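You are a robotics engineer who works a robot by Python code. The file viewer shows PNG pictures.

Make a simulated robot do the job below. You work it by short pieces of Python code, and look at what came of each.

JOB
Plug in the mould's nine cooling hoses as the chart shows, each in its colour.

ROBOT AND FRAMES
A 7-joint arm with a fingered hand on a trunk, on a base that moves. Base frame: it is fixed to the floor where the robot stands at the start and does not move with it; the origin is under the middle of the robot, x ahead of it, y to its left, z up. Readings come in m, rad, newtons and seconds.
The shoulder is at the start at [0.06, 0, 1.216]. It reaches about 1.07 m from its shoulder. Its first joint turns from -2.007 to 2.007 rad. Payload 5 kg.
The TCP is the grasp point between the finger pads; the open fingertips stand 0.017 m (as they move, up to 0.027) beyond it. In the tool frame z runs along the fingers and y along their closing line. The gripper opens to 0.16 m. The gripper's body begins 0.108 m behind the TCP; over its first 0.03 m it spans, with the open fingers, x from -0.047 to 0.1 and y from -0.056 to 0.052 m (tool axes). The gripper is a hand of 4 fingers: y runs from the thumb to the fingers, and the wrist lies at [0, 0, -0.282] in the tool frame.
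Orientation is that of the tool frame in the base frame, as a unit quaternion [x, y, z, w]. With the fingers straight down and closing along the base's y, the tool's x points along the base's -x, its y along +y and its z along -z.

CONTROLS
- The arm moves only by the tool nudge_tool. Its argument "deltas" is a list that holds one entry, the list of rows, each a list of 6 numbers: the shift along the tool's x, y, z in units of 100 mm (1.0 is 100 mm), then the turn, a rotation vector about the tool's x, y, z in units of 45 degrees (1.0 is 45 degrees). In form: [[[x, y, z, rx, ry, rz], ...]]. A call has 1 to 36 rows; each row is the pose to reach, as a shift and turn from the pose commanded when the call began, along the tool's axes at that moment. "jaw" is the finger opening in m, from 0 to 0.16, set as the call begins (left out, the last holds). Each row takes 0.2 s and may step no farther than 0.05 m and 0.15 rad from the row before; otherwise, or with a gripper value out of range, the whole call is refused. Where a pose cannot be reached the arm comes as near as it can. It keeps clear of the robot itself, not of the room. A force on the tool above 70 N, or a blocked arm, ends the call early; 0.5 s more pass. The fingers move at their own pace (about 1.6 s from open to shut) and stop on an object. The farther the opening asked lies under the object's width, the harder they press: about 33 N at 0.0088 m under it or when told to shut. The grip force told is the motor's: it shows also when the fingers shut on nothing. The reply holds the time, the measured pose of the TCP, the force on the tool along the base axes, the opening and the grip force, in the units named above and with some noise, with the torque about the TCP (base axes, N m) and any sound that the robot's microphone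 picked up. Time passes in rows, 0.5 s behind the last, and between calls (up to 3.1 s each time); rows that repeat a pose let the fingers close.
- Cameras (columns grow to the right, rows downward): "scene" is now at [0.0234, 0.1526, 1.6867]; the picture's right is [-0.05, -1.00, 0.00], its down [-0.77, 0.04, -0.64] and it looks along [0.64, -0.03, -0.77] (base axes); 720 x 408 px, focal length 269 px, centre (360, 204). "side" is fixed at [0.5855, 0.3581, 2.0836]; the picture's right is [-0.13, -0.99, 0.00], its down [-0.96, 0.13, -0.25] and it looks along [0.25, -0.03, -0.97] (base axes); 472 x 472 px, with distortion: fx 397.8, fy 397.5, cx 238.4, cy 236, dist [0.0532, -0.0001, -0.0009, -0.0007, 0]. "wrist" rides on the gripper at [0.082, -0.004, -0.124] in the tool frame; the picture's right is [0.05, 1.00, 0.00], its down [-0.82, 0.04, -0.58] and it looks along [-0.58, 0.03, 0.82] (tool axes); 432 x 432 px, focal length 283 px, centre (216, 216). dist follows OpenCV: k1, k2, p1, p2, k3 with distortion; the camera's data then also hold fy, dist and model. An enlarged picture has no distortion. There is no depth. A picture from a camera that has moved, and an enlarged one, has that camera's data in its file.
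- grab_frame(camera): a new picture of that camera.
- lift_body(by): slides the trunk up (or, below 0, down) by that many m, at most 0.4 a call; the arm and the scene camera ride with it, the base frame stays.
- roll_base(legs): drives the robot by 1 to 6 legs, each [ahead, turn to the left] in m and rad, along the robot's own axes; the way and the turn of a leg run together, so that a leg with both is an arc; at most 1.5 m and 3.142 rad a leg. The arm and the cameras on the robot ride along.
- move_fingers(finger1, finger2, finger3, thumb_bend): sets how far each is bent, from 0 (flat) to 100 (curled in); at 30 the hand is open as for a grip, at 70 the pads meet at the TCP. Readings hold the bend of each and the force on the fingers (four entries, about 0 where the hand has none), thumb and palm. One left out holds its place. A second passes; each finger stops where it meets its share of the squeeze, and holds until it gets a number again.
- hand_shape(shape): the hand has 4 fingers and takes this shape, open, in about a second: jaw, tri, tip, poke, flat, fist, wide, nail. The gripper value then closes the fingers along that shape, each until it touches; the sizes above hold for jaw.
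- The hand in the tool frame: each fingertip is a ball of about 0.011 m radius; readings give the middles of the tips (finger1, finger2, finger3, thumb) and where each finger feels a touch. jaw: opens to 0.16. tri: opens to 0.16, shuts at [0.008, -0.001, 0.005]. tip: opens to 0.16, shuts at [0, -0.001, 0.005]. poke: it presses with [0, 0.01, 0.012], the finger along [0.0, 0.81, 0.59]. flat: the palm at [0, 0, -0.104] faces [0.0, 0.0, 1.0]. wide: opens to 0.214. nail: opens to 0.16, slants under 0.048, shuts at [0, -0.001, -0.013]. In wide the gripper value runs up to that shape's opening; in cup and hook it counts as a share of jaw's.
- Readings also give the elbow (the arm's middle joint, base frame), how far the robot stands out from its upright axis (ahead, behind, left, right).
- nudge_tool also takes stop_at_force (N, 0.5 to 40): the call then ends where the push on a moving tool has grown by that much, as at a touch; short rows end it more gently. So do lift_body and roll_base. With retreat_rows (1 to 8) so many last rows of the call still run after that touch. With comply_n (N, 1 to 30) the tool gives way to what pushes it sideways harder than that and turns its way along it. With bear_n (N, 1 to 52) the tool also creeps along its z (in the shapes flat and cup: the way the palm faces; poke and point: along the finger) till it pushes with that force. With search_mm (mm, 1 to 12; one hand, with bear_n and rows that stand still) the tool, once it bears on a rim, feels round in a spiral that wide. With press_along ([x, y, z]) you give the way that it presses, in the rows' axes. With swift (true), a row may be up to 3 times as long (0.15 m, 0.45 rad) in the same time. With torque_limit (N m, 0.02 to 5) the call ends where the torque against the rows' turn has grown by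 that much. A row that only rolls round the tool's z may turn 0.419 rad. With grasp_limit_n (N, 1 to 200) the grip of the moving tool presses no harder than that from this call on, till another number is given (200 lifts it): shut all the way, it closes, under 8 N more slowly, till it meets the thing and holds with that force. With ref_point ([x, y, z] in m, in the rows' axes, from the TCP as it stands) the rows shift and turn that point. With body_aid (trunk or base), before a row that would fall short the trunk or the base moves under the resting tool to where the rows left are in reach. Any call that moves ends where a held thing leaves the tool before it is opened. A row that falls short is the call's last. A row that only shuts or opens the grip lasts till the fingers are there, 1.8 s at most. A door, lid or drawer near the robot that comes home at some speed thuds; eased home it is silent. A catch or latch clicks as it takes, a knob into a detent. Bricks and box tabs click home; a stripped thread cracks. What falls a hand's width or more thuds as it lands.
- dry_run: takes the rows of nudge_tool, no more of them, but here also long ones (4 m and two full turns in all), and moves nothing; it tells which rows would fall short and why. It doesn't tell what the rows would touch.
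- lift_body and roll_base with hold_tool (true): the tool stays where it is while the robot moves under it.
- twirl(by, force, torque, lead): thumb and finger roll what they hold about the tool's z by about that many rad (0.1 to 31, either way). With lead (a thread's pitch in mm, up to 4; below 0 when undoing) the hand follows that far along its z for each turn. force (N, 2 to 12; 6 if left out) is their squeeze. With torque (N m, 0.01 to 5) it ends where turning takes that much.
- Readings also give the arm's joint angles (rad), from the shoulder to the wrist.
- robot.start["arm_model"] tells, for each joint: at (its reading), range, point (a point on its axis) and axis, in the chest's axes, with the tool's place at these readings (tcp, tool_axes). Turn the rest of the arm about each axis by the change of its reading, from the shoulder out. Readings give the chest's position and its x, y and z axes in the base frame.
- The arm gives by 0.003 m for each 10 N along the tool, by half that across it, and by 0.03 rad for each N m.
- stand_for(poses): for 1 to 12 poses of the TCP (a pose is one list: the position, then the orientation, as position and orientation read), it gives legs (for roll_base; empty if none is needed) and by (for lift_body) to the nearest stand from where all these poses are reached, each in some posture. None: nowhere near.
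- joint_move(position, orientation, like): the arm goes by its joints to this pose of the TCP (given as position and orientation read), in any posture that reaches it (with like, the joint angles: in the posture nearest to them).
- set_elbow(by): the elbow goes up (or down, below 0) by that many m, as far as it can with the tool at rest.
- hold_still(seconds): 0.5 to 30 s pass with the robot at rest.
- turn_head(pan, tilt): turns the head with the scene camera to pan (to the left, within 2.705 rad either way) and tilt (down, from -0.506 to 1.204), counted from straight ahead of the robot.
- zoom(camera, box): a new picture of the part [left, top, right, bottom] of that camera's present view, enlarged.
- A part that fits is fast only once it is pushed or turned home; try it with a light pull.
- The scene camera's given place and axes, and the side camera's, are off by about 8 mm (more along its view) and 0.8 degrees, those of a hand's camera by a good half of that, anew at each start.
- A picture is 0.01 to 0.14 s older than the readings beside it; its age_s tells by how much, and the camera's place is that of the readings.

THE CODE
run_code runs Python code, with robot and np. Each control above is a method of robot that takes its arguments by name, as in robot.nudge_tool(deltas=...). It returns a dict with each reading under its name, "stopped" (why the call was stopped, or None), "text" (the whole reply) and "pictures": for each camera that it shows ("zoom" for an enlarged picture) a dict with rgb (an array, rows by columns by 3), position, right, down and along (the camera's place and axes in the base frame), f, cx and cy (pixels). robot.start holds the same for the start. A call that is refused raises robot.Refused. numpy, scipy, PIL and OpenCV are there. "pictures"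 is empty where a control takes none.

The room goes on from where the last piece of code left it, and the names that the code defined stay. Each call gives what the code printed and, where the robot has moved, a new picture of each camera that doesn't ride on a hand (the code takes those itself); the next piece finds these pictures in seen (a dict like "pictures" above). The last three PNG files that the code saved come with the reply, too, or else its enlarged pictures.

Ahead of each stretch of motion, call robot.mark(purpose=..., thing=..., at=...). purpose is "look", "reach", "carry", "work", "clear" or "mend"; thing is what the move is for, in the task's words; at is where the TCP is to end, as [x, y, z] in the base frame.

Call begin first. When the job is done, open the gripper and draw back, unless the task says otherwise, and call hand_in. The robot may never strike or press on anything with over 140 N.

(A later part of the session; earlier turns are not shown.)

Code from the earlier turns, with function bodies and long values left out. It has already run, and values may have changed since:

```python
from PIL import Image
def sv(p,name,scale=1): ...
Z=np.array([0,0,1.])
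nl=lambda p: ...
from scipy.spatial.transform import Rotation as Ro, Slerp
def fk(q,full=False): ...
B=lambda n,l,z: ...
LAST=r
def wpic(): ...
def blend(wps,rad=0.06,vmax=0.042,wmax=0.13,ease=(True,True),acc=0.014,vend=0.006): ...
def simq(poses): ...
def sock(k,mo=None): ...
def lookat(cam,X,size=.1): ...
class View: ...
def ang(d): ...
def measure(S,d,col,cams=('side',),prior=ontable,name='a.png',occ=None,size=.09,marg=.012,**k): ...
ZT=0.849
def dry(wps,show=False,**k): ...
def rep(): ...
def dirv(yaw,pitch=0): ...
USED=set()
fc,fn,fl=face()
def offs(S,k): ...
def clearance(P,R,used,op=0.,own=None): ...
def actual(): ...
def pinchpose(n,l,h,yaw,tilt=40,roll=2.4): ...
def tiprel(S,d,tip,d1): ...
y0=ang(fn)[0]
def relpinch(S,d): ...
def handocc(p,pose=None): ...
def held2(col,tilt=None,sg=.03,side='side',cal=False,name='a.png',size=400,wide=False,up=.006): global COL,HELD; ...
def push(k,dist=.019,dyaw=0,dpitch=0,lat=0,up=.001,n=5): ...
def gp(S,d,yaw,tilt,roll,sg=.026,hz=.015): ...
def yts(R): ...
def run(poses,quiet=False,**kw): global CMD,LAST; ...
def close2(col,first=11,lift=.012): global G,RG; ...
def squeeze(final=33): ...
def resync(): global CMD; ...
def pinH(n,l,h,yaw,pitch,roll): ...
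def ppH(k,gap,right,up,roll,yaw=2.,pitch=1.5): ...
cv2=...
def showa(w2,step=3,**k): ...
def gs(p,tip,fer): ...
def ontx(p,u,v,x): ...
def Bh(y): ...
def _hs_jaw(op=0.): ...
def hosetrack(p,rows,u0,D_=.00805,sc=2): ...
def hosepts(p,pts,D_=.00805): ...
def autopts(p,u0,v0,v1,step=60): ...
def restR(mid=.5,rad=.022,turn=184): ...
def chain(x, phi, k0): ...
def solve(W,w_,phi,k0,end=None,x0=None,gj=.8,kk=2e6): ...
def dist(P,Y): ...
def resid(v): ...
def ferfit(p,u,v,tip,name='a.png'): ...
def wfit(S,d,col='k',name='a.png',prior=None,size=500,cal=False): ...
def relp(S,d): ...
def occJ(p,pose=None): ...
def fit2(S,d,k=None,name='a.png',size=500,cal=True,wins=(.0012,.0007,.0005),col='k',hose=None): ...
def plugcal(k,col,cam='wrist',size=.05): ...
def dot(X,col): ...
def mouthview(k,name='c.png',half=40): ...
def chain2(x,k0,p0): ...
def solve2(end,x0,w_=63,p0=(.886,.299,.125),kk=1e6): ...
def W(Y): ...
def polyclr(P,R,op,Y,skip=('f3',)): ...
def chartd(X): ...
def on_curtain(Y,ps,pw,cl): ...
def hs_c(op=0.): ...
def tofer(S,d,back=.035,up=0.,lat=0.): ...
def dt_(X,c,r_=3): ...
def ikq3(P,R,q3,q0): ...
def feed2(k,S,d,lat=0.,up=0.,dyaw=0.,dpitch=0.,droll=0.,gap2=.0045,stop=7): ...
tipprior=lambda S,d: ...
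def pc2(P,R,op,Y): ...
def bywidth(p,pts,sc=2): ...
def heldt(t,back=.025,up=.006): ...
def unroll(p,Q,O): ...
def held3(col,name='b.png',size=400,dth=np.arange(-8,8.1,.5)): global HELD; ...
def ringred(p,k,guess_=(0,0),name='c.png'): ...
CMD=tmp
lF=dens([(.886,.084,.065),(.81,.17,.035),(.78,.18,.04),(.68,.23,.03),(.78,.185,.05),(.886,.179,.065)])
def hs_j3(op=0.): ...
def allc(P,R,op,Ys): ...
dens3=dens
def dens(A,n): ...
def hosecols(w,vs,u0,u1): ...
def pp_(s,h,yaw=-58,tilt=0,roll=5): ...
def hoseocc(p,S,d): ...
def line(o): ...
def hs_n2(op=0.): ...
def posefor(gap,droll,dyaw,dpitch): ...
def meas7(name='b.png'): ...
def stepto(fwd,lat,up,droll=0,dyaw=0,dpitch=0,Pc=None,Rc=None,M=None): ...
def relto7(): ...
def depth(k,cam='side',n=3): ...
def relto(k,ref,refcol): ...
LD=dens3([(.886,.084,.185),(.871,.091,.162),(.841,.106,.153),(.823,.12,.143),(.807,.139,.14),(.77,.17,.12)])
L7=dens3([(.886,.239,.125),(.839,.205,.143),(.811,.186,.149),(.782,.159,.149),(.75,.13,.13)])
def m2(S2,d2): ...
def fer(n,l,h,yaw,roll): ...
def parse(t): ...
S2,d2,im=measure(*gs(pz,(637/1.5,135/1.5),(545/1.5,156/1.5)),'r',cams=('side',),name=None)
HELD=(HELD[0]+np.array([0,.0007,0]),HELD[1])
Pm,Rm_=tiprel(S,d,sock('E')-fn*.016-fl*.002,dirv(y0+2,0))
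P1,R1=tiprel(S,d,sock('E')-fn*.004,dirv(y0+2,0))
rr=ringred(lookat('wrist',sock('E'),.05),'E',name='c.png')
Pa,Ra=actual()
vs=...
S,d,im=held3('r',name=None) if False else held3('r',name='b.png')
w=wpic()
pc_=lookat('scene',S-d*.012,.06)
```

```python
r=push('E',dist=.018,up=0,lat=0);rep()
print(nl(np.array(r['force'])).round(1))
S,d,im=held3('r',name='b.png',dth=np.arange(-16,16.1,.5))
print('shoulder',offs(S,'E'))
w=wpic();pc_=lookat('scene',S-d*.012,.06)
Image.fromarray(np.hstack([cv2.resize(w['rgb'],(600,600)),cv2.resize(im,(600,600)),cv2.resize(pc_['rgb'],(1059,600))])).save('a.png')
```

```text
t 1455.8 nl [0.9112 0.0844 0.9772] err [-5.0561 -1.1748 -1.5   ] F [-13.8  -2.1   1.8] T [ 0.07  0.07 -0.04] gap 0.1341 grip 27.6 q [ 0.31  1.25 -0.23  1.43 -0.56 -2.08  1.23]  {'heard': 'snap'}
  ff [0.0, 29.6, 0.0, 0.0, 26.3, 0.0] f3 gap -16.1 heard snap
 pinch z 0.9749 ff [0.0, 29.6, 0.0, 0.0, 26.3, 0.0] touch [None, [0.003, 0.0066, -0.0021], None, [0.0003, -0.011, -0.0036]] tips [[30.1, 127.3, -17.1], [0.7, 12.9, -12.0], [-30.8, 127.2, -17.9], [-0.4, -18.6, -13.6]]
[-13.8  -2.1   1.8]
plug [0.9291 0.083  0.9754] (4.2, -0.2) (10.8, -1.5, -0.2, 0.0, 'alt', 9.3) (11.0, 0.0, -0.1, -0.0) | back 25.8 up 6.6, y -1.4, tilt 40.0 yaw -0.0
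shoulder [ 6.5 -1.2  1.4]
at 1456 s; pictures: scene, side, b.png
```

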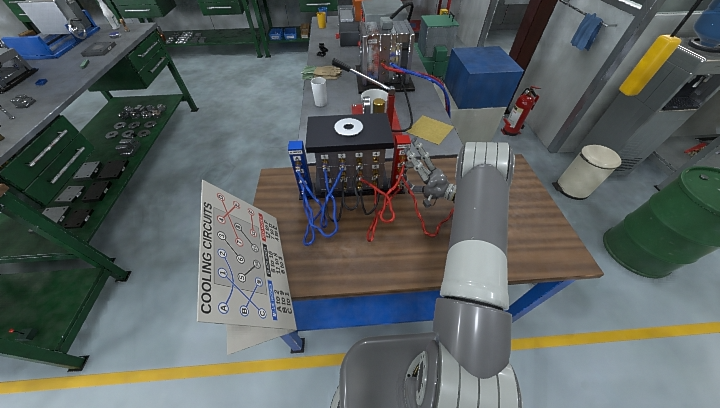

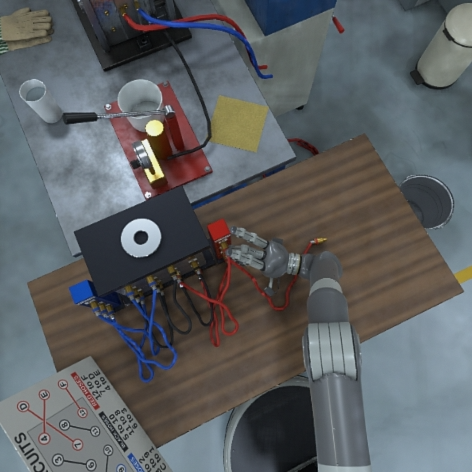

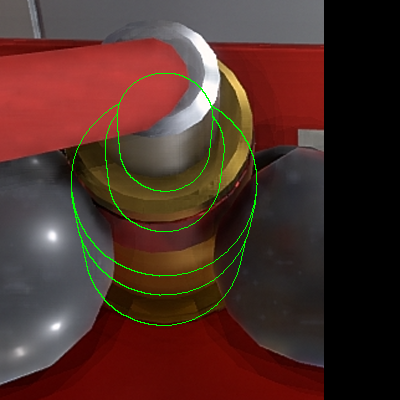

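```python
USED.add('E')
pz=lookat('side',B(.86,-.19,ZT+.01),.12)
S2,d2,im=measure(S2+fn*.02,d2,'r',cams=('side',),name=None,size=.12,marg=.03);print(nl(S2-d2*.037))
sv(pz,'a.png',1.5)
Image.fromarray(np.hstack([cv2.resize(pz['rgb'],(600,600)),cv2.resize(im,(600,600))])).save('a.png')
```

```text
plug [ 0.8391 -0.2218  0.8489] (-91.5, -40.2) 682
[ 0.8398 -0.1936  0.8728]
at 1456 s; pictures: a.png
```

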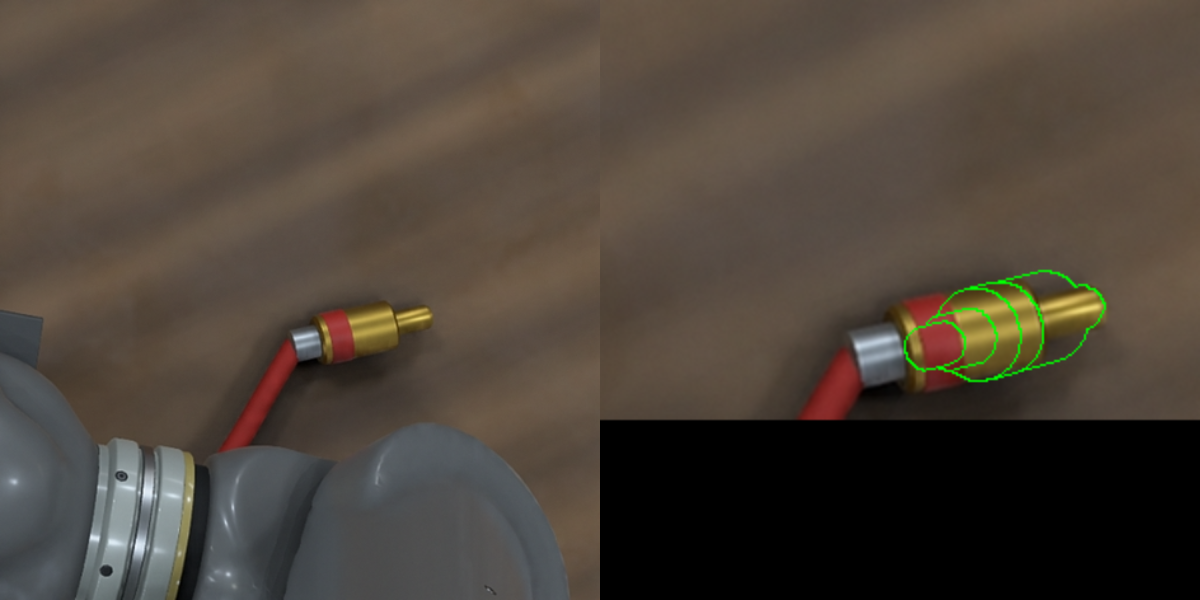

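```python
k_=600/472
S2,d2,im=measure(*gs(pz,(432/k_,316/k_),(294/k_,346/k_)),'r',cams=('side',),name=None);print(nl(S2-d2*.037))
P0,R0=CMD[0].copy(),CMD[1].copy()
Pu=P0-fn*.007
psi=ang(d2)[0]
for tilt in (38,41):
    G,RG=gp(S2,d2,psi+2,tilt,3,sg=.025,hz=.0162)
    o1=(Pu-fl*.045-fn*.008,R0)
    o2=pinchpose(.865,-.05,.15,-45,25,50)
    o2=pinH(.865,-.05,.155,-18,0,68)
    o3=pinH(.85,-.16,.125,-70,0,22)
    wps=[(Pu,R0),o1,o2,o3,(G+Z*.05,RG),(G+Z*.018,RG)]
    showa(wps,step=3,rad=[.003,.02,.06,.06,.02])
RE=np.array([[.886,.084,.125],[.82,.035,.085],[.76,-.005,.035],[.69,-.05,.006],[.70,-.085,.005],[.77,-.115,.005],[.845,-.178,.009]]);RE=dens3(RE) if True else RE
for P,R in blend([tuple(CMD)]+wps,rad=[.003,.02,.06,.06,.02])[::2]: print(allc(P,R,.02,[LD,L7,RE]))
```

```text
plug [ 0.8383 -0.2156  0.858 ] (-101.4, 0.7) 181
[ 0.8456 -0.1794  0.8576]
[0.9   0.069 0.128] [ 0.32  1.25 -0.24  1.44 -0.56 -2.08  1.23  0.  ] (0.445, array([0.58, 0.  , 1.3 ])) (488, 'thd')
[ 0.882 -0.001  0.138] [ 0.32  1.15 -0.37  1.58 -0.54 -2.02  1.12  0.  ] (0.449, array([0.57, 0.  , 1.34])) (537, 'cam')
[ 0.865 -0.052  0.152] [ 0.13  1.   -0.61  1.85 -0.48 -1.78  0.9   0.  ] (0.439, array([0.56, 0.06, 1.39])) (552, 'cam')
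[ 0.858 -0.09   0.145] [-0.13  0.95 -0.83  1.99 -0.47 -1.38  0.82  0.  ] (0.419, array([0.56, 0.15, 1.42])) (553, 'cam')
[ 0.853 -0.125  0.136] [-0.38  1.01 -1.01  2.01 -0.56 -0.91  0.85  0.  ] (0.394, array([0.55, 0.23, 1.4 ])) (556, 'cam')
[ 0.85  -0.159  0.121] [-0.44  1.03 -0.97  1.87 -1.06 -0.31  1.12  0.  ] (0.384, array([0.55, 0.25, 1.39])) (565, 'cam')
[ 0.845 -0.183  0.082] [ 0.1   0.92 -0.2   1.56 -1.1   0.66  0.46  0.  ] (0.44, array([0.55, 0.09, 1.42])) (579, 'cam')
[ 0.843 -0.191  0.034] [ 0.13  1.07 -0.17  1.38 -1.04  0.84  0.36  0.  ] (0.436, array([0.58, 0.08, 1.36])) (577, 'wrist')
[ 0.843 -0.191  0.034] [ 0.13  1.07 -0.17  1.38 -1.04  0.84  0.36  0.  ] (0.436, array([0.58, 0.08, 1.36])) (577, 'wrist')
22 every row is in reach
[0.901 0.07  0.128] [ 0.32  1.25 -0.24  1.44 -0.56 -2.08  1.22  0.  ] (0.445, array([0.58, 0.  , 1.3 ])) (488, 'thd')
[0.884 0.003 0.137] [ 0.32  1.16 -0.36  1.56 -0.55 -2.03  1.14  0.  ] (0.449, array([0.57, 0.  , 1.33])) (536, 'cam')
[ 0.866 -0.048  0.152] [ 0.15  1.01 -0.59  1.83 -0.48 -1.81  0.91  0.  ] (0.441, array([0.56, 0.06, 1.39])) (551, 'cam')
[ 0.859 -0.085  0.147] [-0.1   0.96 -0.81  1.98 -0.47 -1.44  0.82  0.  ] (0.422, array([0.56, 0.14, 1.41])) (553, 'cam')
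[ 0.854 -0.119  0.137] [-0.35  0.99 -0.99  2.01 -0.53 -1.    0.83  0.  ] (0.399, array([0.55, 0.22, 1.41])) (555, 'cam')
[ 0.85  -0.153  0.126] [-0.47  1.06 -1.03  1.91 -0.86 -0.47  1.02  0.  ] (0.376, array([0.55, 0.26, 1.38])) (562, 'cam')
[ 0.846 -0.177  0.093] [ 0.02  0.88 -0.3   1.66 -1.18  0.51  0.62  0.  ] (0.436, array([0.55, 0.11, 1.43])) (572, 'cam')
[ 0.843 -0.191  0.046] [ 0.08  1.07 -0.22  1.38 -1.05  0.87  0.37  0.  ] (0.431, array([0.58, 0.09, 1.37])) (569, 'wrist')
[ 0.843 -0.191  0.034] [ 0.08  1.09 -0.22  1.37 -1.05  0.86  0.39  0.  ] (0.43, array([0.58, 0.09, 1.36])) (564, 'wrist')
23 every row is in reach
((-2, 'th-F'), [(6, 'f2d'), (73, 'cam'), (15, 'palm')])
((37, 'f2-mfR'), [(48, 'f2d'), (115, 'cam'), (39, 'th')])
((61, 'f1-mfR'), [(75, 'f2d'), (129, 'cam'), (63, 'thd')])
((64, 'f1-mfR'), [(90, 'f1'), (141, 'cam'), (85, 'th')])
((56, 'f1-mfR'), [(87, 'f1'), (142, 'cam'), (83, 'th')])
((62, 'f1-mfR'), [(93, 'f1'), (139, 'cam'), (84, 'thd')])
((84, 'f1-mfR'), [(110, 'f1d'), (137, 'cam'), (80, 'thd')])
((91, 'thd-bench'), [(125, 'cam'), (139, 'cam'), (81, 'thd')])
((86, 'thd-bench'), [(118, 'cam'), (145, 'cam'), (68, 'cam')])
((69, 'thd-bench'), [(116, 'cam'), (159, 'cam'), (57, 'cam')])
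((49, 'thd-bench'), [(86, 'wrist'), (168, 'wrist'), (47, 'th')])
((17, 'thd-bench'), [(68, 'wrist'), (154, 'wrist'), (22, 'th')])
at 1456 s; pictures: scene, side, 6311_zoom.png
```

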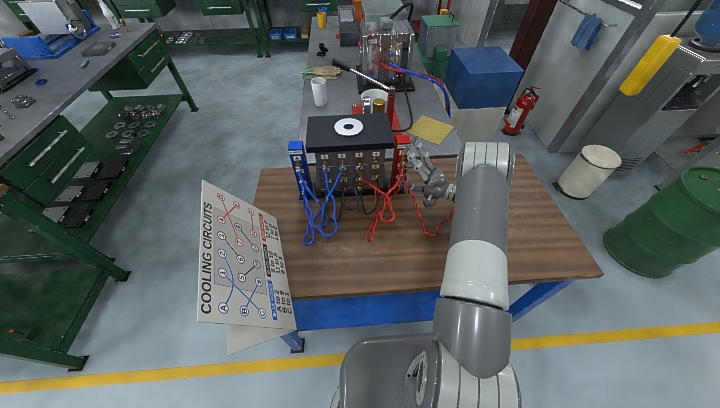

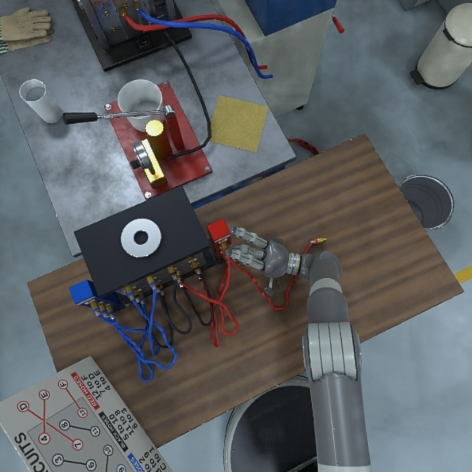

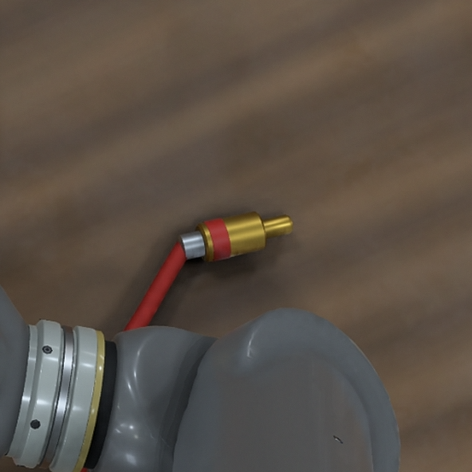

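```python
tilt=41
G,RG=gp(S2,d2,psi+1,tilt,3,sg=.025,hz=.0162)
wps=[(Pu-fl*.002,R0),o1,o2,o3,(G+Z*.05,RG)]
robot.mark(purpose='clear',thing='red hose plug in E',at=o1[0].tolist())
r=run([(P0-fn*.004,R0),(Pu,R0)],quiet=True);print(nl(np.array(r['force'])).round(1))
ps=dry(wps,rad=[.002,.02,.06,.05],vmax=.034)
r=run([tuple(CMD)]*2+ps[:4],jaw=.019);rep()
if not r['stopped']:
    robot.mark(purpose='reach',thing='red hose 4-E, second plug',at=G.tolist())
    r=run(ps[4:],jaw=.028);rep()
    print(depth('E'))
    w=wpic();pz=lookat('side',B(.83,-.1,ZT+.03),.3)
    Image.fromarray(np.hstack([cv2.resize(w['rgb'],(800,800)),cv2.resize(pz['rgb'],(800,800))])).save('a.png')
```

```text
[ 0.9 -1.1 -2.1]
t 1458.8 nl [0.8926 0.0058 0.987 ] err [ 2.0557  0.3207 -1.4127] F [ 0.  -0.5 -0.3] T [ 0.01 -0.03 -0.01] gap 0.0191 grip 0.1 q [ 0.31  1.14 -0.39  1.59 -0.54 -2.01  1.11]  
 pinch z 0.9860 ff [0.0, 0.0, 0.0, 0.0, 0.0, 0.0] touch None tips [[29.2, 124.8, -14.6], [0.3, 20.6, -12.2], [-30.6, 124.7, -13.7], [0.4, -22.5, -13.8]]
t 1462.9 nl [ 0.8461 -0.2005  0.9037] err [ 1.4658 -0.4721 -1.9202] F [-0.2 -0.3 -1.1] T [-0.01  0.01  0.  ] gap 0.0256 grip 0.1 q [ 0.08  1.03 -0.22  1.38 -1.03  0.91  0.33]  
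 pinch z 0.9140 ff [0.0, 0.0, 0.0, 0.0, 0.0, 0.0] touch None tips [[29.2, 124.8, -14.6], [0.0, 24.6, -10.8], [-30.6, 124.7, -13.7], [-0.2, -27.1, -13.8]]
[-1.2 -0.3]
at 1463 s; pictures: scene, side, a.png
```

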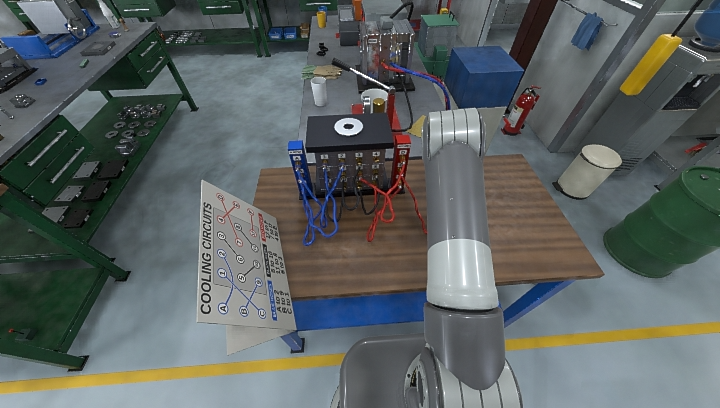

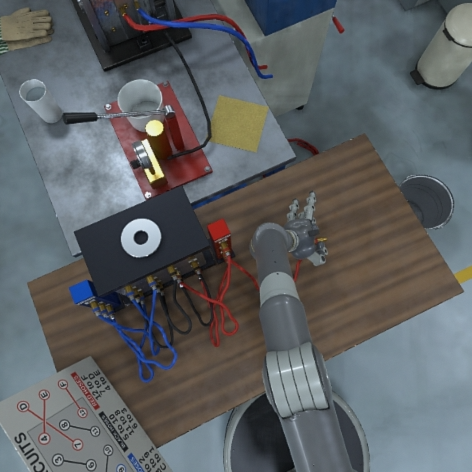

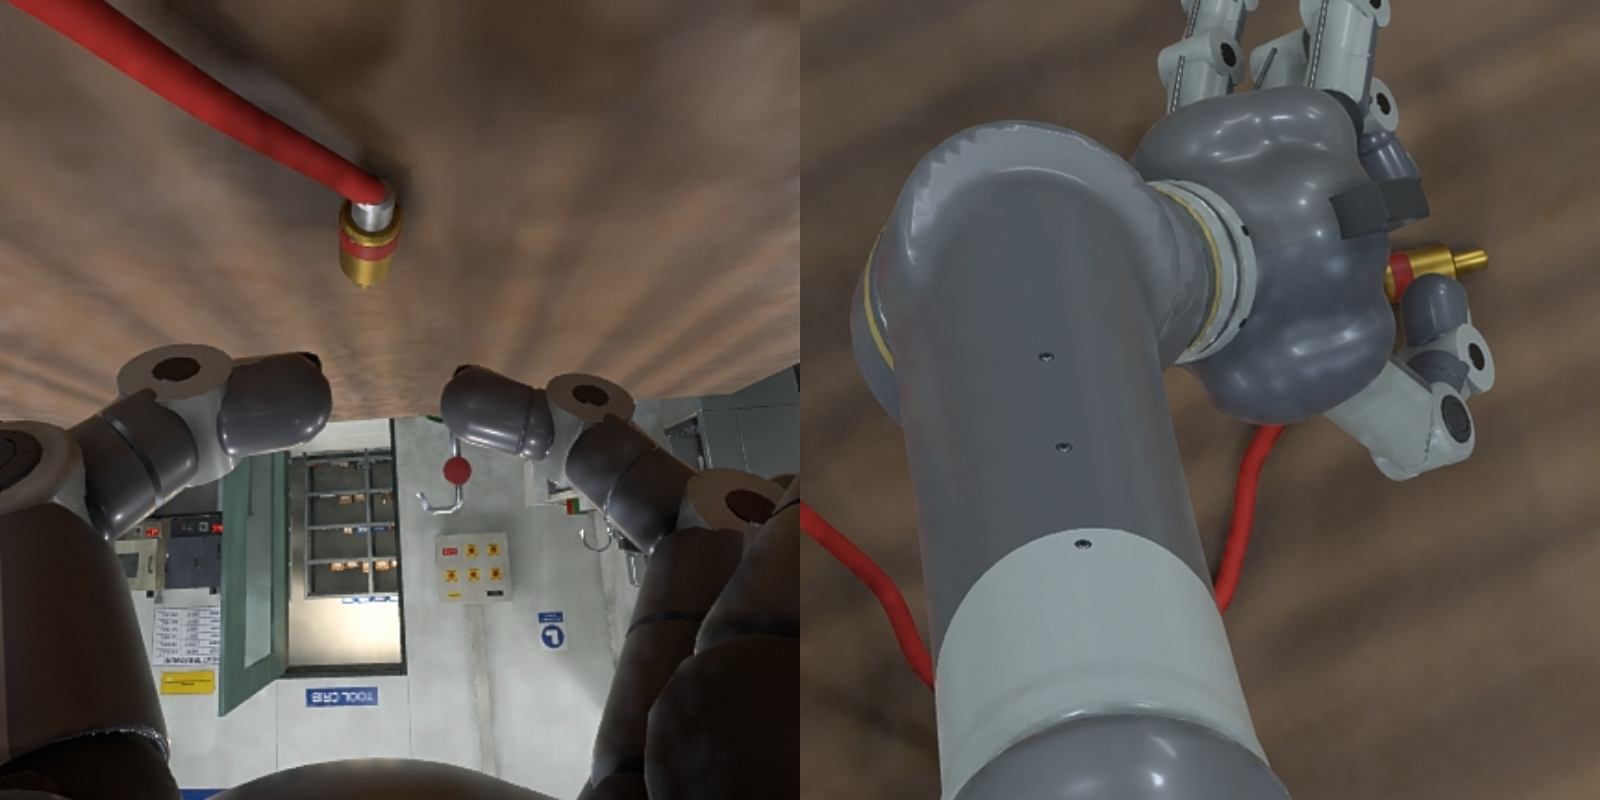

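```python
resync()
Sm,dm,im=measure(S2,d2,'r',cams=('side','wrist'),occ=lambda p:handocc(p,actual())+hoseocc(p,S2,d2),name='a.png')
relpinch(Sm,dm)
Sw,dw,im=measure(S2,d2,'r',cams=('wrist',),occ=lambda p:handocc(p,actual())+hoseocc(p,S2,d2),name=None)
relpinch(Sw,dw)
G,RG=gp(S2,d2,psi+1,42,3,sg=.025,hz=.0162)
c=np.array(LAST['chest position']);Rc=np.array(LAST['chest axes']).T
Q=simq(blend([tuple(CMD),(G,RG)]));pts=c+fk(Q[-1][:7],True)[2]@Rc.T;print(Q[-1].round(2),[ (nl(p_)-[0,0,ZT]).round(3).tolist() for p_ in pts[3:]])
print(clearance(G,RG,USED,.028)[:4],pc2(G,RG,.028,RE))
```

```text
resync [-0.3  0.3 -1.3] [ 0.16  0.2  -0.08]
plug [ 0.838  -0.215   0.8594] (-102.2, -1.9) 112
pinch back 26.4 left 0.9 up 53.5 | tilt 42.5 yaw -4.0
plug [ 0.8374 -0.2196  0.8577] (-102.3, -0.6) 68
pinch back 29.7 left 0.5 up 55.8 | tilt 41.1 yaw -4.0
[ 0.07  1.14 -0.24  1.34 -1.04  0.87  0.42  0.  ] [[0.591, 0.099, 0.49], [0.695, 0.064, 0.419], [0.852, -0.01, 0.215], [0.85, -0.057, 0.163]]
[(np.float64(-0.001), 'thd-bench'), (np.float64(0.0541143443891802), 'wrist-D'), (np.float64(0.05482674548654953), 'wrist-mfR'), (np.float64(0.08356037788533476), 'wrist-E')] (18, 'th')
at 1463 s; pictures: a.png
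```

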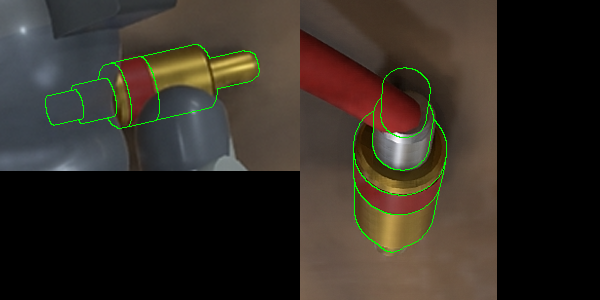

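```python
S,d=S2+d2*.0008,dirv(-101.6,0)
G,RG=gp(S,d,-101.3,42.5,3,sg=.025,hz=.0162)
ps=blend([tuple(CMD),(G+Z*.004,RG)],vmax=.016,ease=(True,True))
r=run(ps+[(G+Z*.001,RG),(G-Z*.0025,RG),(G-Z*.005,RG)]);rep();print(nl(np.array(r['force'])).round(1))
Sm,dm,im=measure(S2,d2,'r',cams=('side',),occ=lambda p:handocc(p,actual())+hoseocc(p,S2,d2),name=None)
relpinch(Sm,dm)
w=wpic();Image.fromarray(np.hstack([cv2.resize(w['rgb'],(800,800)),cv2.resize(im,(800,800))])).save('a.png')
```

```text
t 1464.7 nl [ 0.8447 -0.2024  0.8556] err [ 0.3709 -1.3804  4.7556] F [-3.   0.4 10.6] T [ 0.13 -0.04  0.08] gap 0.0281 grip 0.1 q [ 0.06  1.15 -0.25  1.33 -1.04  0.88  0.42]  
 pinch z 0.8653 ff [2.1, 0.1, 0.0, 0.0, 7.9, 0.0] touch [[0.0358, 0.1256, -0.0091], None, None, [0.0071, -0.0281, -0.0031]] tips [[29.4, 125.2, -15.6], [0.0, 24.6, -10.8], [-30.6, 124.7, -13.7], [0.1, -27.2, -14.8]]
[-3.   0.4 10.6]
plug [ 0.8383 -0.2155  0.8581] (-102.9, 0.2) 11
pinch back 22.9 left -0.2 up 7.3 | tilt 41.8 yaw -4.1
at 1465 s; pictures: scene, side, a.png
```

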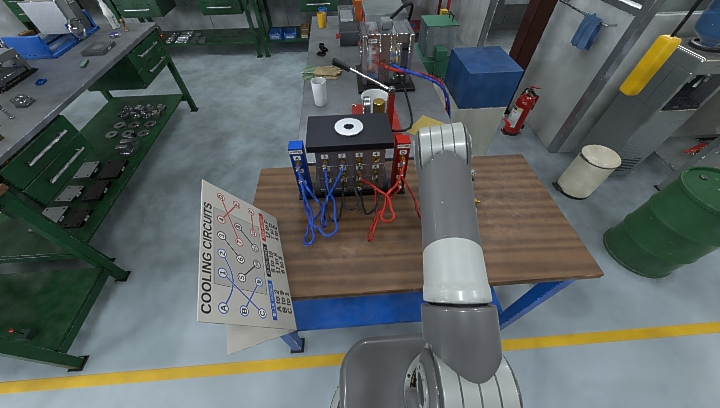

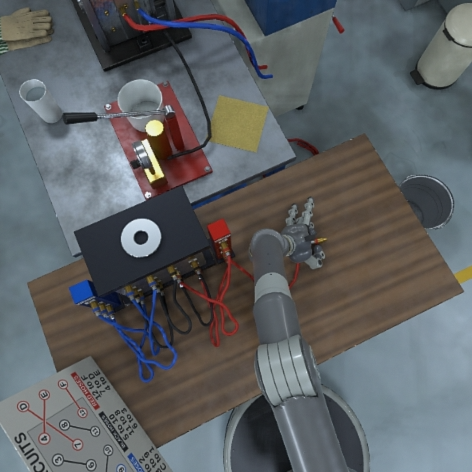

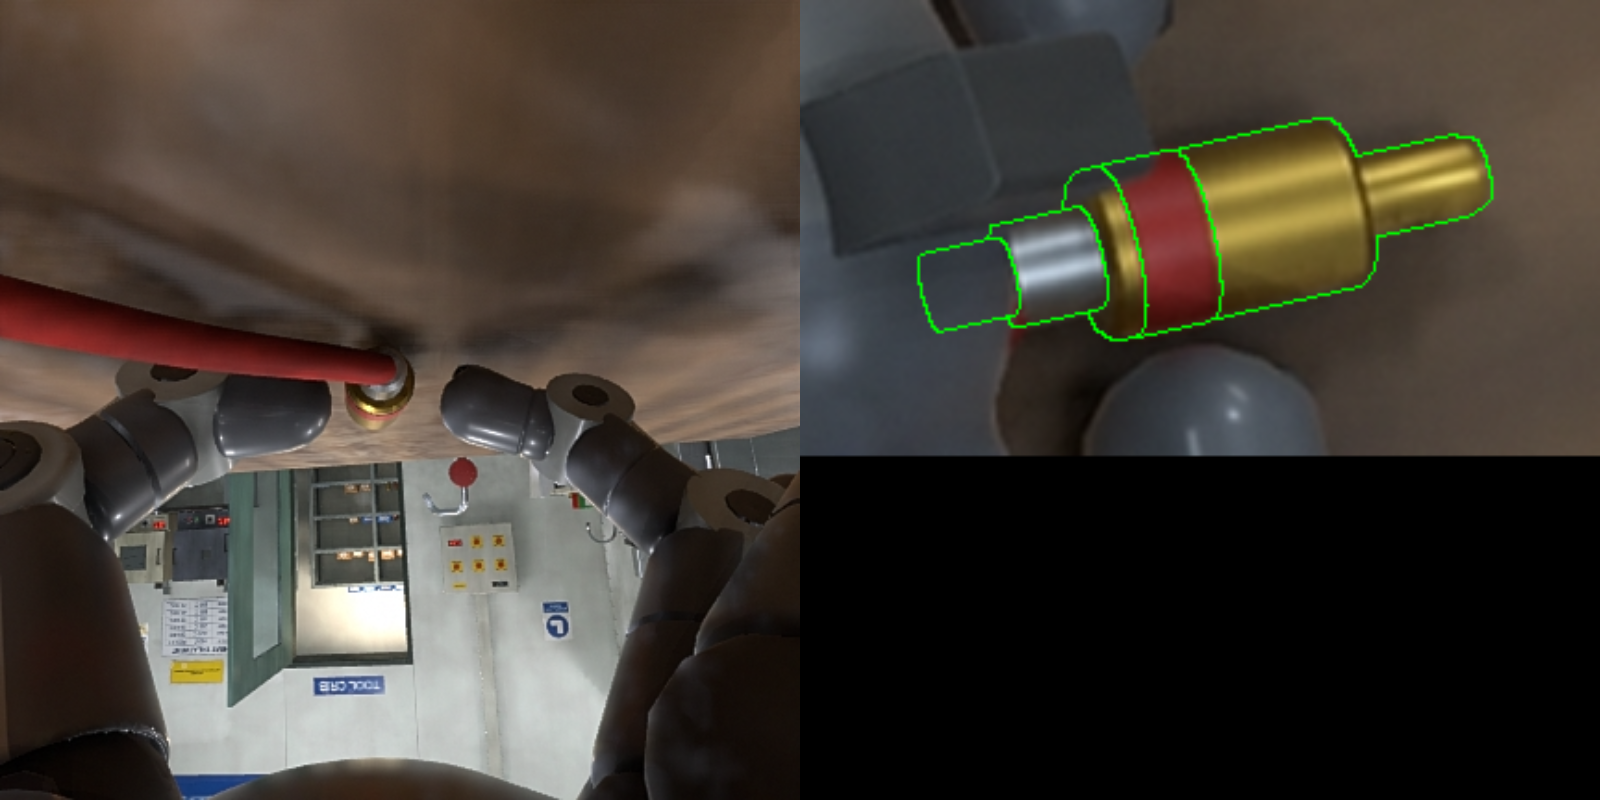

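```python
r=run([(CMD[0]-Z*.0013-d*.001,CMD[1])],quiet=True)
ok=close2('r',first=12,lift=.015);print(ok)
if ok:
    print(squeeze())
S,d,im=held2('r',tilt=40,sg=.025,wide=True,name=None)
w=wpic();Image.fromarray(np.hstack([cv2.resize(w['rgb'],(600,600)),cv2.resize(im,(int(600*im.shape[1]/im.shape[0]),600))])).save('a.png')
```

```text
pinch z 0.8634 ff [3.4, 3.3, 0.1, 0.0, 11.1, 0.0] touch [[0.0367, 0.1251, -0.0099], [0.0021, 0.0045, -0.0112], None, [0.0059, -0.02, -0.0059]] tips [[29.4, 125.2, -15.6], [-0.1, 13.1, -13.3], [-30.4, 123.1, -13.2], [-0.2, -23.7, -14.6]]
gap 0.013 g 11.8
 pinch z 0.8758 ff [2.6, 9.3, 0.1, 0.1, 9.7, 0.1] touch [[0.0358, 0.1095, 0.0046], [0.0005, 0.0051, -0.0089], None, [0.0002, -0.0123, -0.0095]] tips [[29.9, 110.2, -2.8], [-1.0, 13.4, -12.1], [-29.6, 102.0, 0.9], [0.1, -21.6, -15.3]]
gap 0.0095 g 11.7 None
True
 pinch z 0.8747 ff [2.6, 28.0, 0.1, 0.0, 28.3, 0.1] touch [[0.0364, 0.1084, 0.0029], [-0.001, 0.0065, -0.0039], None, [-0.0003, -0.0118, -0.0047]] tips [[29.9, 110.2, -2.8], [0.5, 13.0, -11.1], [-30.4, 95.7, 3.9], [0.1, -19.7, -13.5]]
gap 0.006 g 32.8 None
 pinch z 0.8743 ff [0.0, 28.1, 0.0, 0.1, 28.3, 0.0] touch [None, [-0.0005, 0.0057, -0.0047], None, [-0.0016, -0.0122, -0.0055]] tips [[29.7, 123.5, -14.8], [0.5, 13.0, -11.1], [-29.9, 124.0, -14.8], [0.1, -19.7, -13.5]]
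True
plug [ 0.8383 -0.2148  0.8683] (-101.4, -0.5) (28.7, -2.5, 0.2, -1.5, 'alt', 22.6) (29.2, 0.0, -0.1, 0.2) | back 23.9 up 4.9, y -2.1, tilt 42.8 yaw -2.6
at 1469 s; pictures: scene, side, a.png
```

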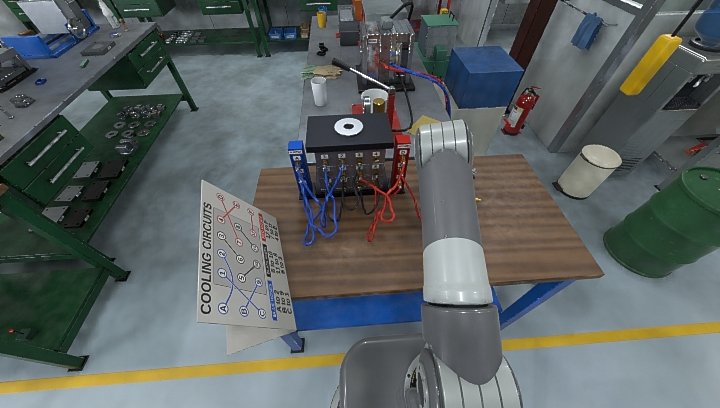

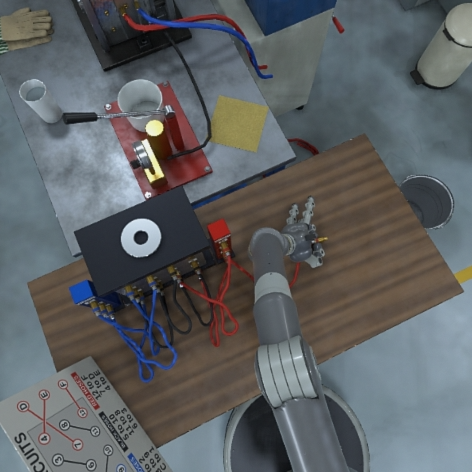

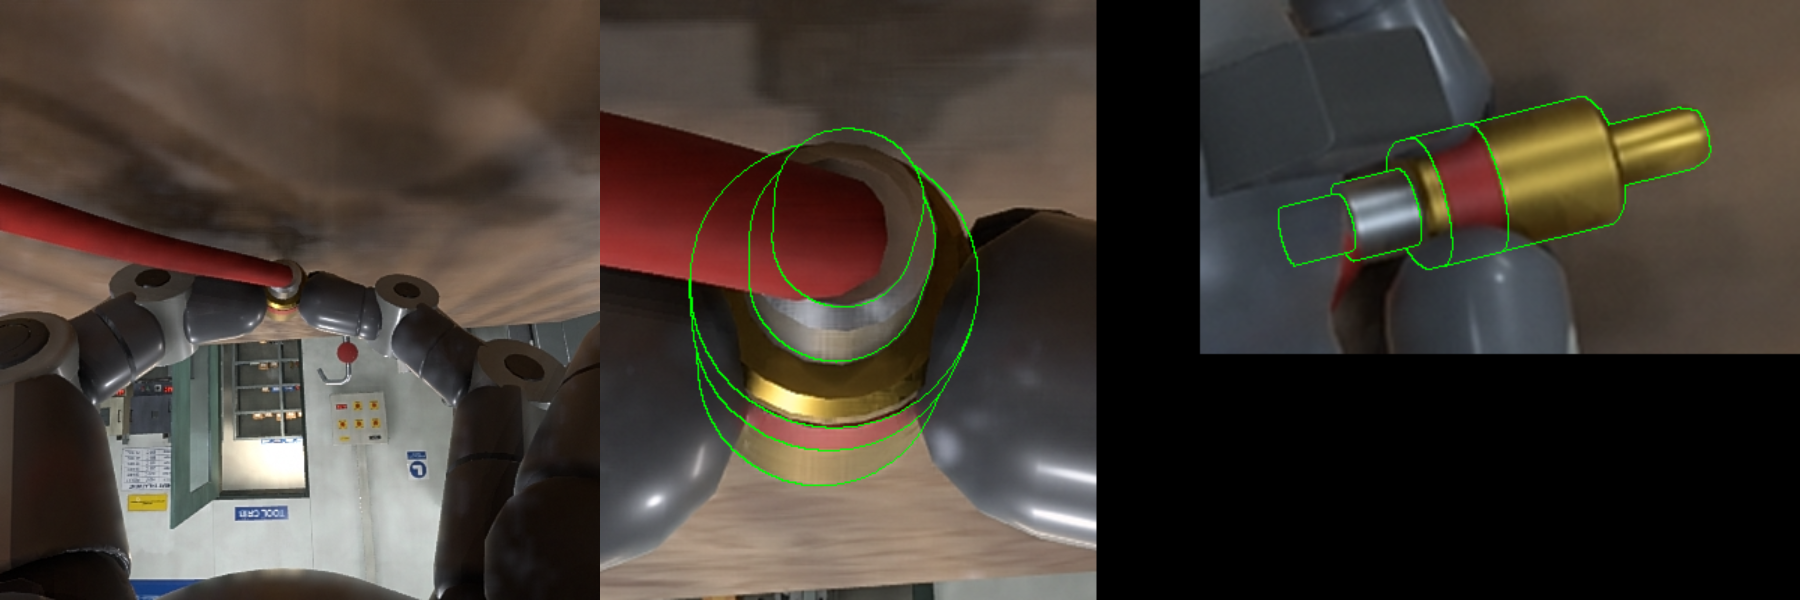

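```python
for roll in (15,25,35,45,55,65):
    for gap in (0.0,.02):
        P,R=ppH('4',gap,0,0,roll,yaw=1,pitch=1)
        c=clearance(P,R,USED,0)[:3]
        print(roll,gap,[(round(float(x[0])*1e3,1),str(x[1])) for x in c],[pc2(P,R,0,Y) for Y in (LD,L7)])
wa=pinH(.842,-.185,.075,-100,0,5);wb=pinH(.84,-.14,.14,-68,0,24);wc=pinH(.825,-.04,.215,-22,0,45);wd=pinH(.815,.10,.245,-2,0,42);we=ppH('4',.045,0,.018,40,yaw=1,pitch=1)
showa([wa,wb,wc,wd,we],step=2,vmax=.03)
```

```text
15 0.0 [(-7.5, 'f3-top'), (5.5, 'f3-face'), (10.0, 'f2-3')] [(13, 'th'), (33, 'cam')]
15 0.02 [(12.5, 'f3-top'), (15.2, 'f2-3'), (20.9, 'th-D')] [(23, 'th'), (42, 'cam')]
25 0.0 [(-5.8, 'f3-top'), (3.3, 'th-D'), (11.3, 'th-face')] [(5, 'th'), (30, 'cam')]
25 0.02 [(12.9, 'f3-top'), (16.1, 'th-D'), (21.7, 'f2d-3')] [(14, 'th'), (39, 'cam')]
35 0.0 [(3.1, 'th-D'), (10.0, 'f3-top'), (11.2, 'th-face')] [(0, 'th'), (27, 'cam')]
35 0.02 [(16.1, 'th-D'), (20.3, 'f3-top'), (27.6, 'f2d-3')] [(2, 'th'), (35, 'cam')]
45 0.0 [(6.6, 'th-D'), (10.4, 'thd-face'), (12.1, 'f2d-top')] [(-3, 'th'), (23, 'cam')]
45 0.02 [(21.0, 'th-D'), (29.5, 'f2d-top'), (30.0, 'thd-face')] [(-7, 'th'), (31, 'cam')]
55 0.0 [(9.7, 'thd-face'), (10.1, 'f2d-top'), (11.9, 'th-D')] [(-9, 'th'), (19, 'cam')]
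55 0.02 [(25.7, 'thd-8'), (27.5, 'th-D'), (28.1, 'f2d-top')] [(-12, 'th'), (27, 'cam')]
65 0.0 [(8.7, 'f2d-top'), (9.4, 'thd-face'), (13.8, 'thd-8')] [(-15, 'th'), (14, 'cam')]
65 0.02 [(19.3, 'thd-8'), (27.0, 'th-E'), (27.3, 'f2d-top')] [(-17, 'th'), (22, 'cam')]
[ 0.843 -0.189  0.038] [ 0.05  1.1  -0.25  1.36 -1.04  0.9   0.39  0.  ] (0.426, array([0.59, 0.1 , 1.35])) (559, 'wrist')
[ 0.842 -0.179  0.083] [ 0.02  0.96 -0.27  1.5  -1.08  0.8   0.43  0.  ] (0.431, array([0.57, 0.12, 1.4 ])) (564, 'wrist')
[ 0.841 -0.161  0.109] [-0.11  0.84 -0.42  1.77 -1.29  0.4   0.81  0.  ] (0.428, array([0.54, 0.15, 1.44])) (556, 'wrist')
[ 0.839 -0.142  0.134] [-0.01  0.7  -0.33  1.96 -2.34  0.34  1.7   0.  ] (0.442, array([0.5 , 0.12, 1.48])) (546, 'cam')
[ 0.836 -0.116  0.158] [ 0.53  0.59  0.22  2.1  -2.86  0.51  1.74  0.  ] (0.478, array([0.44, 0.02, 1.51])) (539, 'cam')
[ 0.831 -0.087  0.18 ] [ 1.26  0.81  0.98  2.16 -2.86  0.53  1.18  0.  ] (0.518, array([ 0.34, -0.14,  1.46])) (536, 'cam')
[ 0.827 -0.057  0.201] [ 1.48  0.99  1.18  2.16 -2.86  0.32  1.    0.  ] (0.529, array([ 0.29, -0.19,  1.41])) (537, 'cam')
[ 0.823 -0.016  0.219] [ 1.52  1.04  1.24  2.15 -2.86  0.11  0.98  0.  ] (0.53, array([ 0.28, -0.2 ,  1.4 ])) (526, 'cam')
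[0.819 0.038 0.232] [ 1.48  1.    1.26  2.16 -2.85  0.01  0.99  0.  ] (0.529, array([ 0.29, -0.19,  1.41])) (486, 'f1')
[0.82  0.094 0.238] [ 1.4   0.97  1.27  2.16 -2.84 -0.04  1.    0.  ] (0.526, array([ 0.32, -0.18,  1.42])) (439, 'f1')
[0.838 0.144 0.223] [ 1.25  0.99  1.23  2.14 -2.86  0.03  0.97  0.  ] (0.504, array([ 0.36, -0.17,  1.41])) (390, 'f1')
[0.854 0.176 0.207] [ 1.15  1.03  1.19  2.11 -2.86  0.1   0.93  0.  ] (0.475, array([ 0.39, -0.16,  1.4 ])) (358, 'f1')
[0.854 0.176 0.207] [ 1.15  1.03  1.19  2.11 -2.86  0.1   0.93  0.  ] (0.475, array([ 0.39, -0.16,  1.4 ])) (358, 'f1')
23 every row is in reach
at 1469 s; pictures: scene, side
```

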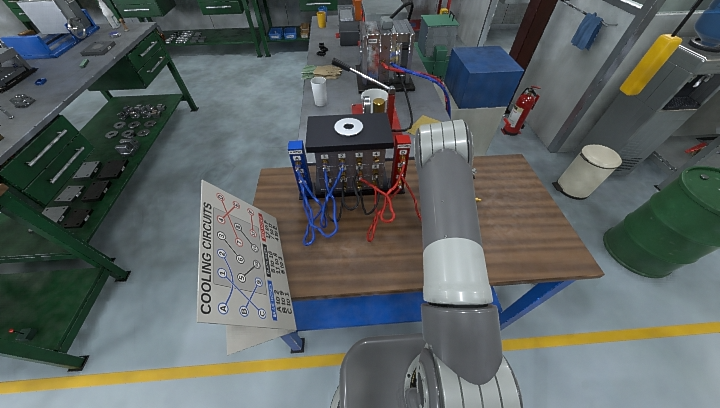

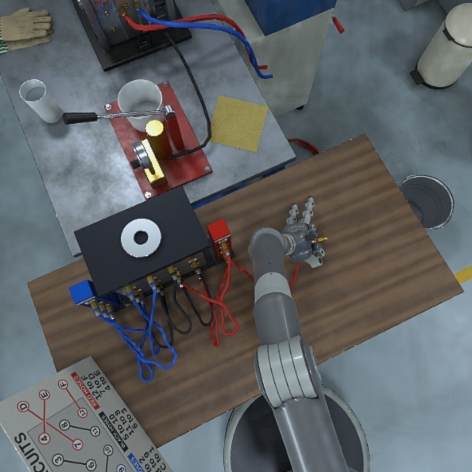

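```python
res=[]
for pit in (-20,-10,0,10):
  for rol in (10,22,35,48):
    for yw in (-85,-70):
        wa=pinH(.842,-.185,.06,-100,0,3);wb=pinH(.84,-.15,.125,yw,pit,rol);wc=pinH(.83,-.05,.20,-22,0,55);wd=pinH(.815,.10,.245,-2,0,44);we=ppH('4',.045,0,.018,40,yaw=1,pitch=1)
        ps=blend([tuple(CMD),wa,wb,wc,wd,we],vmax=.03,wmax=.11);Q=simq(ps)
        res.append((pit,rol,yw,Q[-1][:7].round(2),np.abs(np.diff(Q[:,:7],axis=0)).max().round(2),Q[:,4].min().round(2),Q[:,4].max().round(2)))
        print(res[-1])
```

```text
(-20, 10, -85, array([ 0.48,  0.56,  0.33,  2.11, -1.06, -0.7 , -0.05]), np.float64(0.15), np.float64(-1.2), np.float64(-0.83))
(-20, 10, -70, array([ 0.84,  0.68,  0.75,  2.11, -1.12, -0.44, -0.28]), np.float64(0.13), np.float64(-1.37), np.float64(-0.81))
(-20, 22, -85, array([-0.02,  0.54, -0.24,  2.11, -0.93, -0.99,  0.17]), np.float64(0.19), np.float64(-1.03), np.float64(-0.74))
(-20, 22, -70, array([ 0.38,  0.54,  0.21,  2.11, -1.04, -0.76, -0.  ]), np.float64(0.16), np.float64(-1.16), np.float64(-0.88))
(-20, 35, -85, array([-0.47,  0.7 , -0.79,  2.11, -0.73, -1.32,  0.42]), np.float64(0.24), np.float64(-1.08), np.float64(-0.52))
(-20, 35, -70, array([-0.16,  0.57, -0.41,  2.11, -0.88, -1.07,  0.23]), np.float64(0.21), np.float64(-1.08), np.float64(-0.69))
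(-20, 48, -85, array([-0.72,  0.96, -1.14,  2.11, -0.46, -1.67,  0.73]), np.float64(0.31), np.float64(-1.15), np.float64(-0.26))
(-20, 48, -70, array([-0.52,  0.73, -0.85,  2.11, -0.69, -1.37,  0.46]), np.float64(0.28), np.float64(-1.12), np.float64(-0.45))
(-10, 10, -85, array([-0.23,  0.59, -0.49,  2.11, -0.85, -1.12,  0.27]), np.float64(0.25), np.float64(-1.14), np.float64(-0.69))
(-10, 10, -70, array([-0.08,  0.55, -0.31,  2.11, -0.91, -1.02,  0.19]), np.float64(0.24), np.float64(-1.17), np.float64(-0.77))
(-10, 22, -85, array([-0.53,  0.74, -0.87,  2.11, -0.68, -1.38,  0.48]), np.float64(0.3), np.float64(-1.22), np.float64(-0.51))
(-10, 22, -70, array([-0.39,  0.65, -0.69,  2.11, -0.78, -1.25,  0.37]), np.float64(0.3), np.float64(-1.26), np.float64(-0.61))
(-10, 35, -85, array([-0.73,  0.98, -1.16,  2.11, -0.44, -1.69,  0.75]), np.float64(0.42), np.float64(-1.27), np.float64(-0.28))
(-10, 35, -70, array([-0.62,  0.82, -0.99,  2.11, -0.6 , -1.49,  0.57]), np.float64(0.41), np.float64(-1.27), np.float64(-0.42))
(-10, 48, -85, array([-0.82,  1.22, -1.34,  2.11, -0.18, -1.96,  1.03]), np.float64(0.44), np.float64(-1.27), np.float64(-0.03))
(-10, 48, -70, array([-0.75,  1.01, -1.18,  2.11, -0.41, -1.72,  0.78]), np.float64(0.43), np.float64(-1.27), np.float64(-0.19))
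(0, 10, -85, array([ 1.15,  1.03,  1.19,  2.11, -2.86,  0.1 ,  0.93]), np.float64(0.55), np.float64(-2.86), np.float64(-1.03))
(0, 10, -70, array([ 1.15,  1.03,  1.19,  2.11, -2.86,  0.1 ,  0.93]), np.float64(0.56), np.float64(-2.86), np.float64(-1.03))
(0, 22, -85, array([ 1.15,  1.03,  1.19,  2.11, -2.85,  0.1 ,  0.92]), np.float64(0.65), np.float64(-2.86), np.float64(-1.03))
(0, 22, -70, array([ 1.15,  1.03,  1.19,  2.11, -2.86,  0.1 ,  0.92]), np.float64(0.7), np.float64(-2.86), np.float64(-1.03))
(0, 35, -85, array([ 1.16,  1.06,  1.22,  2.11, -2.55,  0.12,  0.58]), np.float64(0.66), np.float64(-2.86), np.float64(-1.03))
(0, 35, -70, array([ 1.16,  1.05,  1.21,  2.11, -2.62,  0.11,  0.66]), np.float64(0.78), np.float64(-2.86), np.float64(-1.03))
(0, 48, -85, array([ 1.19,  1.14,  1.28,  2.11, -2.18,  0.19,  0.12]), np.float64(1.01), np.float64(-2.86), np.float64(-1.03))
(0, 48, -70, array([-0.83,  1.26, -1.36,  2.11, -0.14, -1.99,  1.08]), np.float64(0.59), np.float64(-1.46), np.float64(0.06))
(10, 10, -85, array([ 1.15,  1.03,  1.19,  2.11, -2.85,  0.1 ,  0.92]), np.float64(0.48), np.float64(-2.86), np.float64(-1.03))
(10, 10, -70, array([ 1.15,  1.03,  1.19,  2.11, -2.85,  0.1 ,  0.91]), np.float64(0.52), np.float64(-2.86), np.float64(-1.03))
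(10, 22, -85, array([ 1.15,  1.04,  1.2 ,  2.11, -2.73,  0.11,  0.78]), np.float64(0.66), np.float64(-2.86), np.float64(-1.03))
(10, 22, -70, array([ 1.16,  1.05,  1.21,  2.11, -2.64,  0.11,  0.69]), np.float64(0.6), np.float64(-2.86), np.float64(-1.03))
(10, 35, -85, array([ 1.18,  1.12,  1.26,  2.11, -2.25,  0.17,  0.22]), np.float64(0.56), np.float64(-2.86), np.float64(-1.03))
(10, 35, -70, array([ 1.2 ,  1.15,  1.29,  2.11, -2.16,  0.2 ,  0.09]), np.float64(0.72), np.float64(-2.86), np.float64(-1.03))
(10, 48, -85, array([-1.08,  2.44, -1.63,  2.49, -2.86,  2.2 ,  3.  ]), np.float64(0.62), np.float64(-2.86), np.float64(-1.03))
(10, 48, -70, array([-1.08,  2.44, -1.63,  2.49, -2.86,  2.2 ,  3.  ]), np.float64(0.74), np.float64(-2.86), np.float64(-1.03))
at 1469 s; pictures: none, as the robot has not moved
```

```python
wa=pinH(.842,-.185,.06,-100,-4,6);wb=pinH(.84,-.15,.13,-85,-18,42);wc=pinH(.825,-.05,.21,-22,-2,52);wd=pinH(.81,.10,.255,-2,0,44);we=ppH('4',.045,0,.012,40,yaw=1,pitch=1)
wps=[wa,wb,wc,wd,we]
showa(wps,step=3,vmax=.03,wmax=.11)
for P,R in blend([tuple(CMD)]+wps,vmax=.03,wmax=.11)[::2]: print(allc(P,R,0,[LD,L7,RE[:20]]))
```

```text
[ 0.843 -0.189  0.038] [ 0.06  1.09 -0.24  1.37 -1.02  0.88  0.39  0.  ] (0.428, array([0.58, 0.1 , 1.36])) (564, 'wrist')
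[ 0.841 -0.173  0.084] [ 0.06  0.87 -0.26  1.64 -1.04  0.53  0.65  0.  ] (0.439, array([0.54, 0.1 , 1.43])) (575, 'cam')
[ 0.84  -0.156  0.117] [-0.3   0.88 -0.77  1.89 -1.   -0.16  1.26  0.  ] (0.411, array([0.54, 0.2 , 1.44])) (568, 'cam')
[ 0.836 -0.131  0.145] [-0.45  0.95 -1.01  2.06 -0.54 -0.71  1.1   0.  ] (0.392, array([0.54, 0.24, 1.42])) (554, 'cam')
[ 0.831 -0.102  0.168] [-0.39  0.91 -1.02  2.14 -0.43 -1.11  0.94  0.  ] (0.402, array([0.53, 0.22, 1.43])) (543, 'cam')
[ 0.827 -0.073  0.191] [-0.27  0.87 -0.98  2.14 -0.45 -1.44  0.83  0.  ] (0.414, array([0.53, 0.18, 1.44])) (543, 'cam')
[ 0.823 -0.029  0.215] [-0.23  0.83 -0.96  2.12 -0.53 -1.66  0.76  0.  ] (0.419, array([0.53, 0.17, 1.46])) (536, 'cam')
[0.815 0.049 0.24 ] [-0.39  0.76 -1.03  2.16 -0.64 -1.67  0.7   0.  ] (0.414, array([0.5 , 0.21, 1.48])) (486, 'f1')
[0.825 0.125 0.236] [-0.56  0.77 -1.06  2.16 -0.65 -1.61  0.64  0.  ] (0.403, array([0.49, 0.25, 1.48])) (414, 'f1')
[0.854 0.176 0.201] [-0.63  0.85 -1.    2.11 -0.57 -1.52  0.58  0.  ] (0.382, array([0.49, 0.29, 1.45])) (355, 'f1')
[0.854 0.176 0.201] [-0.63  0.85 -1.    2.11 -0.57 -1.52  0.58  0.  ] (0.382, array([0.49, 0.29, 1.45])) (355, 'f1')
28 every row is in reach
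((22, 'f1-bench'), [(65, 'wrist'), (154, 'wrist'), (67, 'cam')])
((54, 'thd-bench'), [(108, 'wrist'), (172, 'cam'), (59, 'cam')])
((70, 'thd-bench'), [(106, 'cam'), (157, 'cam'), (64, 'cam')])
((86, 'thd-bench'), [(104, 'cam'), (147, 'cam'), (77, 'cam')])
((101, 'thd-bench'), [(109, 'cam'), (137, 'cam'), (90, 'cam')])
((114, 'thd-bench'), [(120, 'cam'), (129, 'cam'), (105, 'cam')])
((88, 'f1-mfR'), [(124, 'f1d'), (130, 'cam'), (123, 'cam')])
((71, 'f1-mfR'), [(109, 'f1'), (139, 'cam'), (132, 'thd')])
((79, 'f1-mfR'), [(108, 'f1'), (150, 'cam'), (127, 'thd')])
((100, 'f1-mfR'), [(108, 'f2d'), (149, 'cam'), (116, 'thd')])
((83, 'f2-D'), [(86, 'f2'), (139, 'cam'), (106, 'thd')])
((70, 'th-D'), [(73, 'th'), (114, 'thd'), (107, 'thd')])
((48, 'thd-D'), [(46, 'thd'), (80, 'thd'), (93, 'th')])
((37, 'thd-D'), [(19, 'th'), (53, 'thd'), (69, 'th')])
at 1469 s; pictures: scene, side
```

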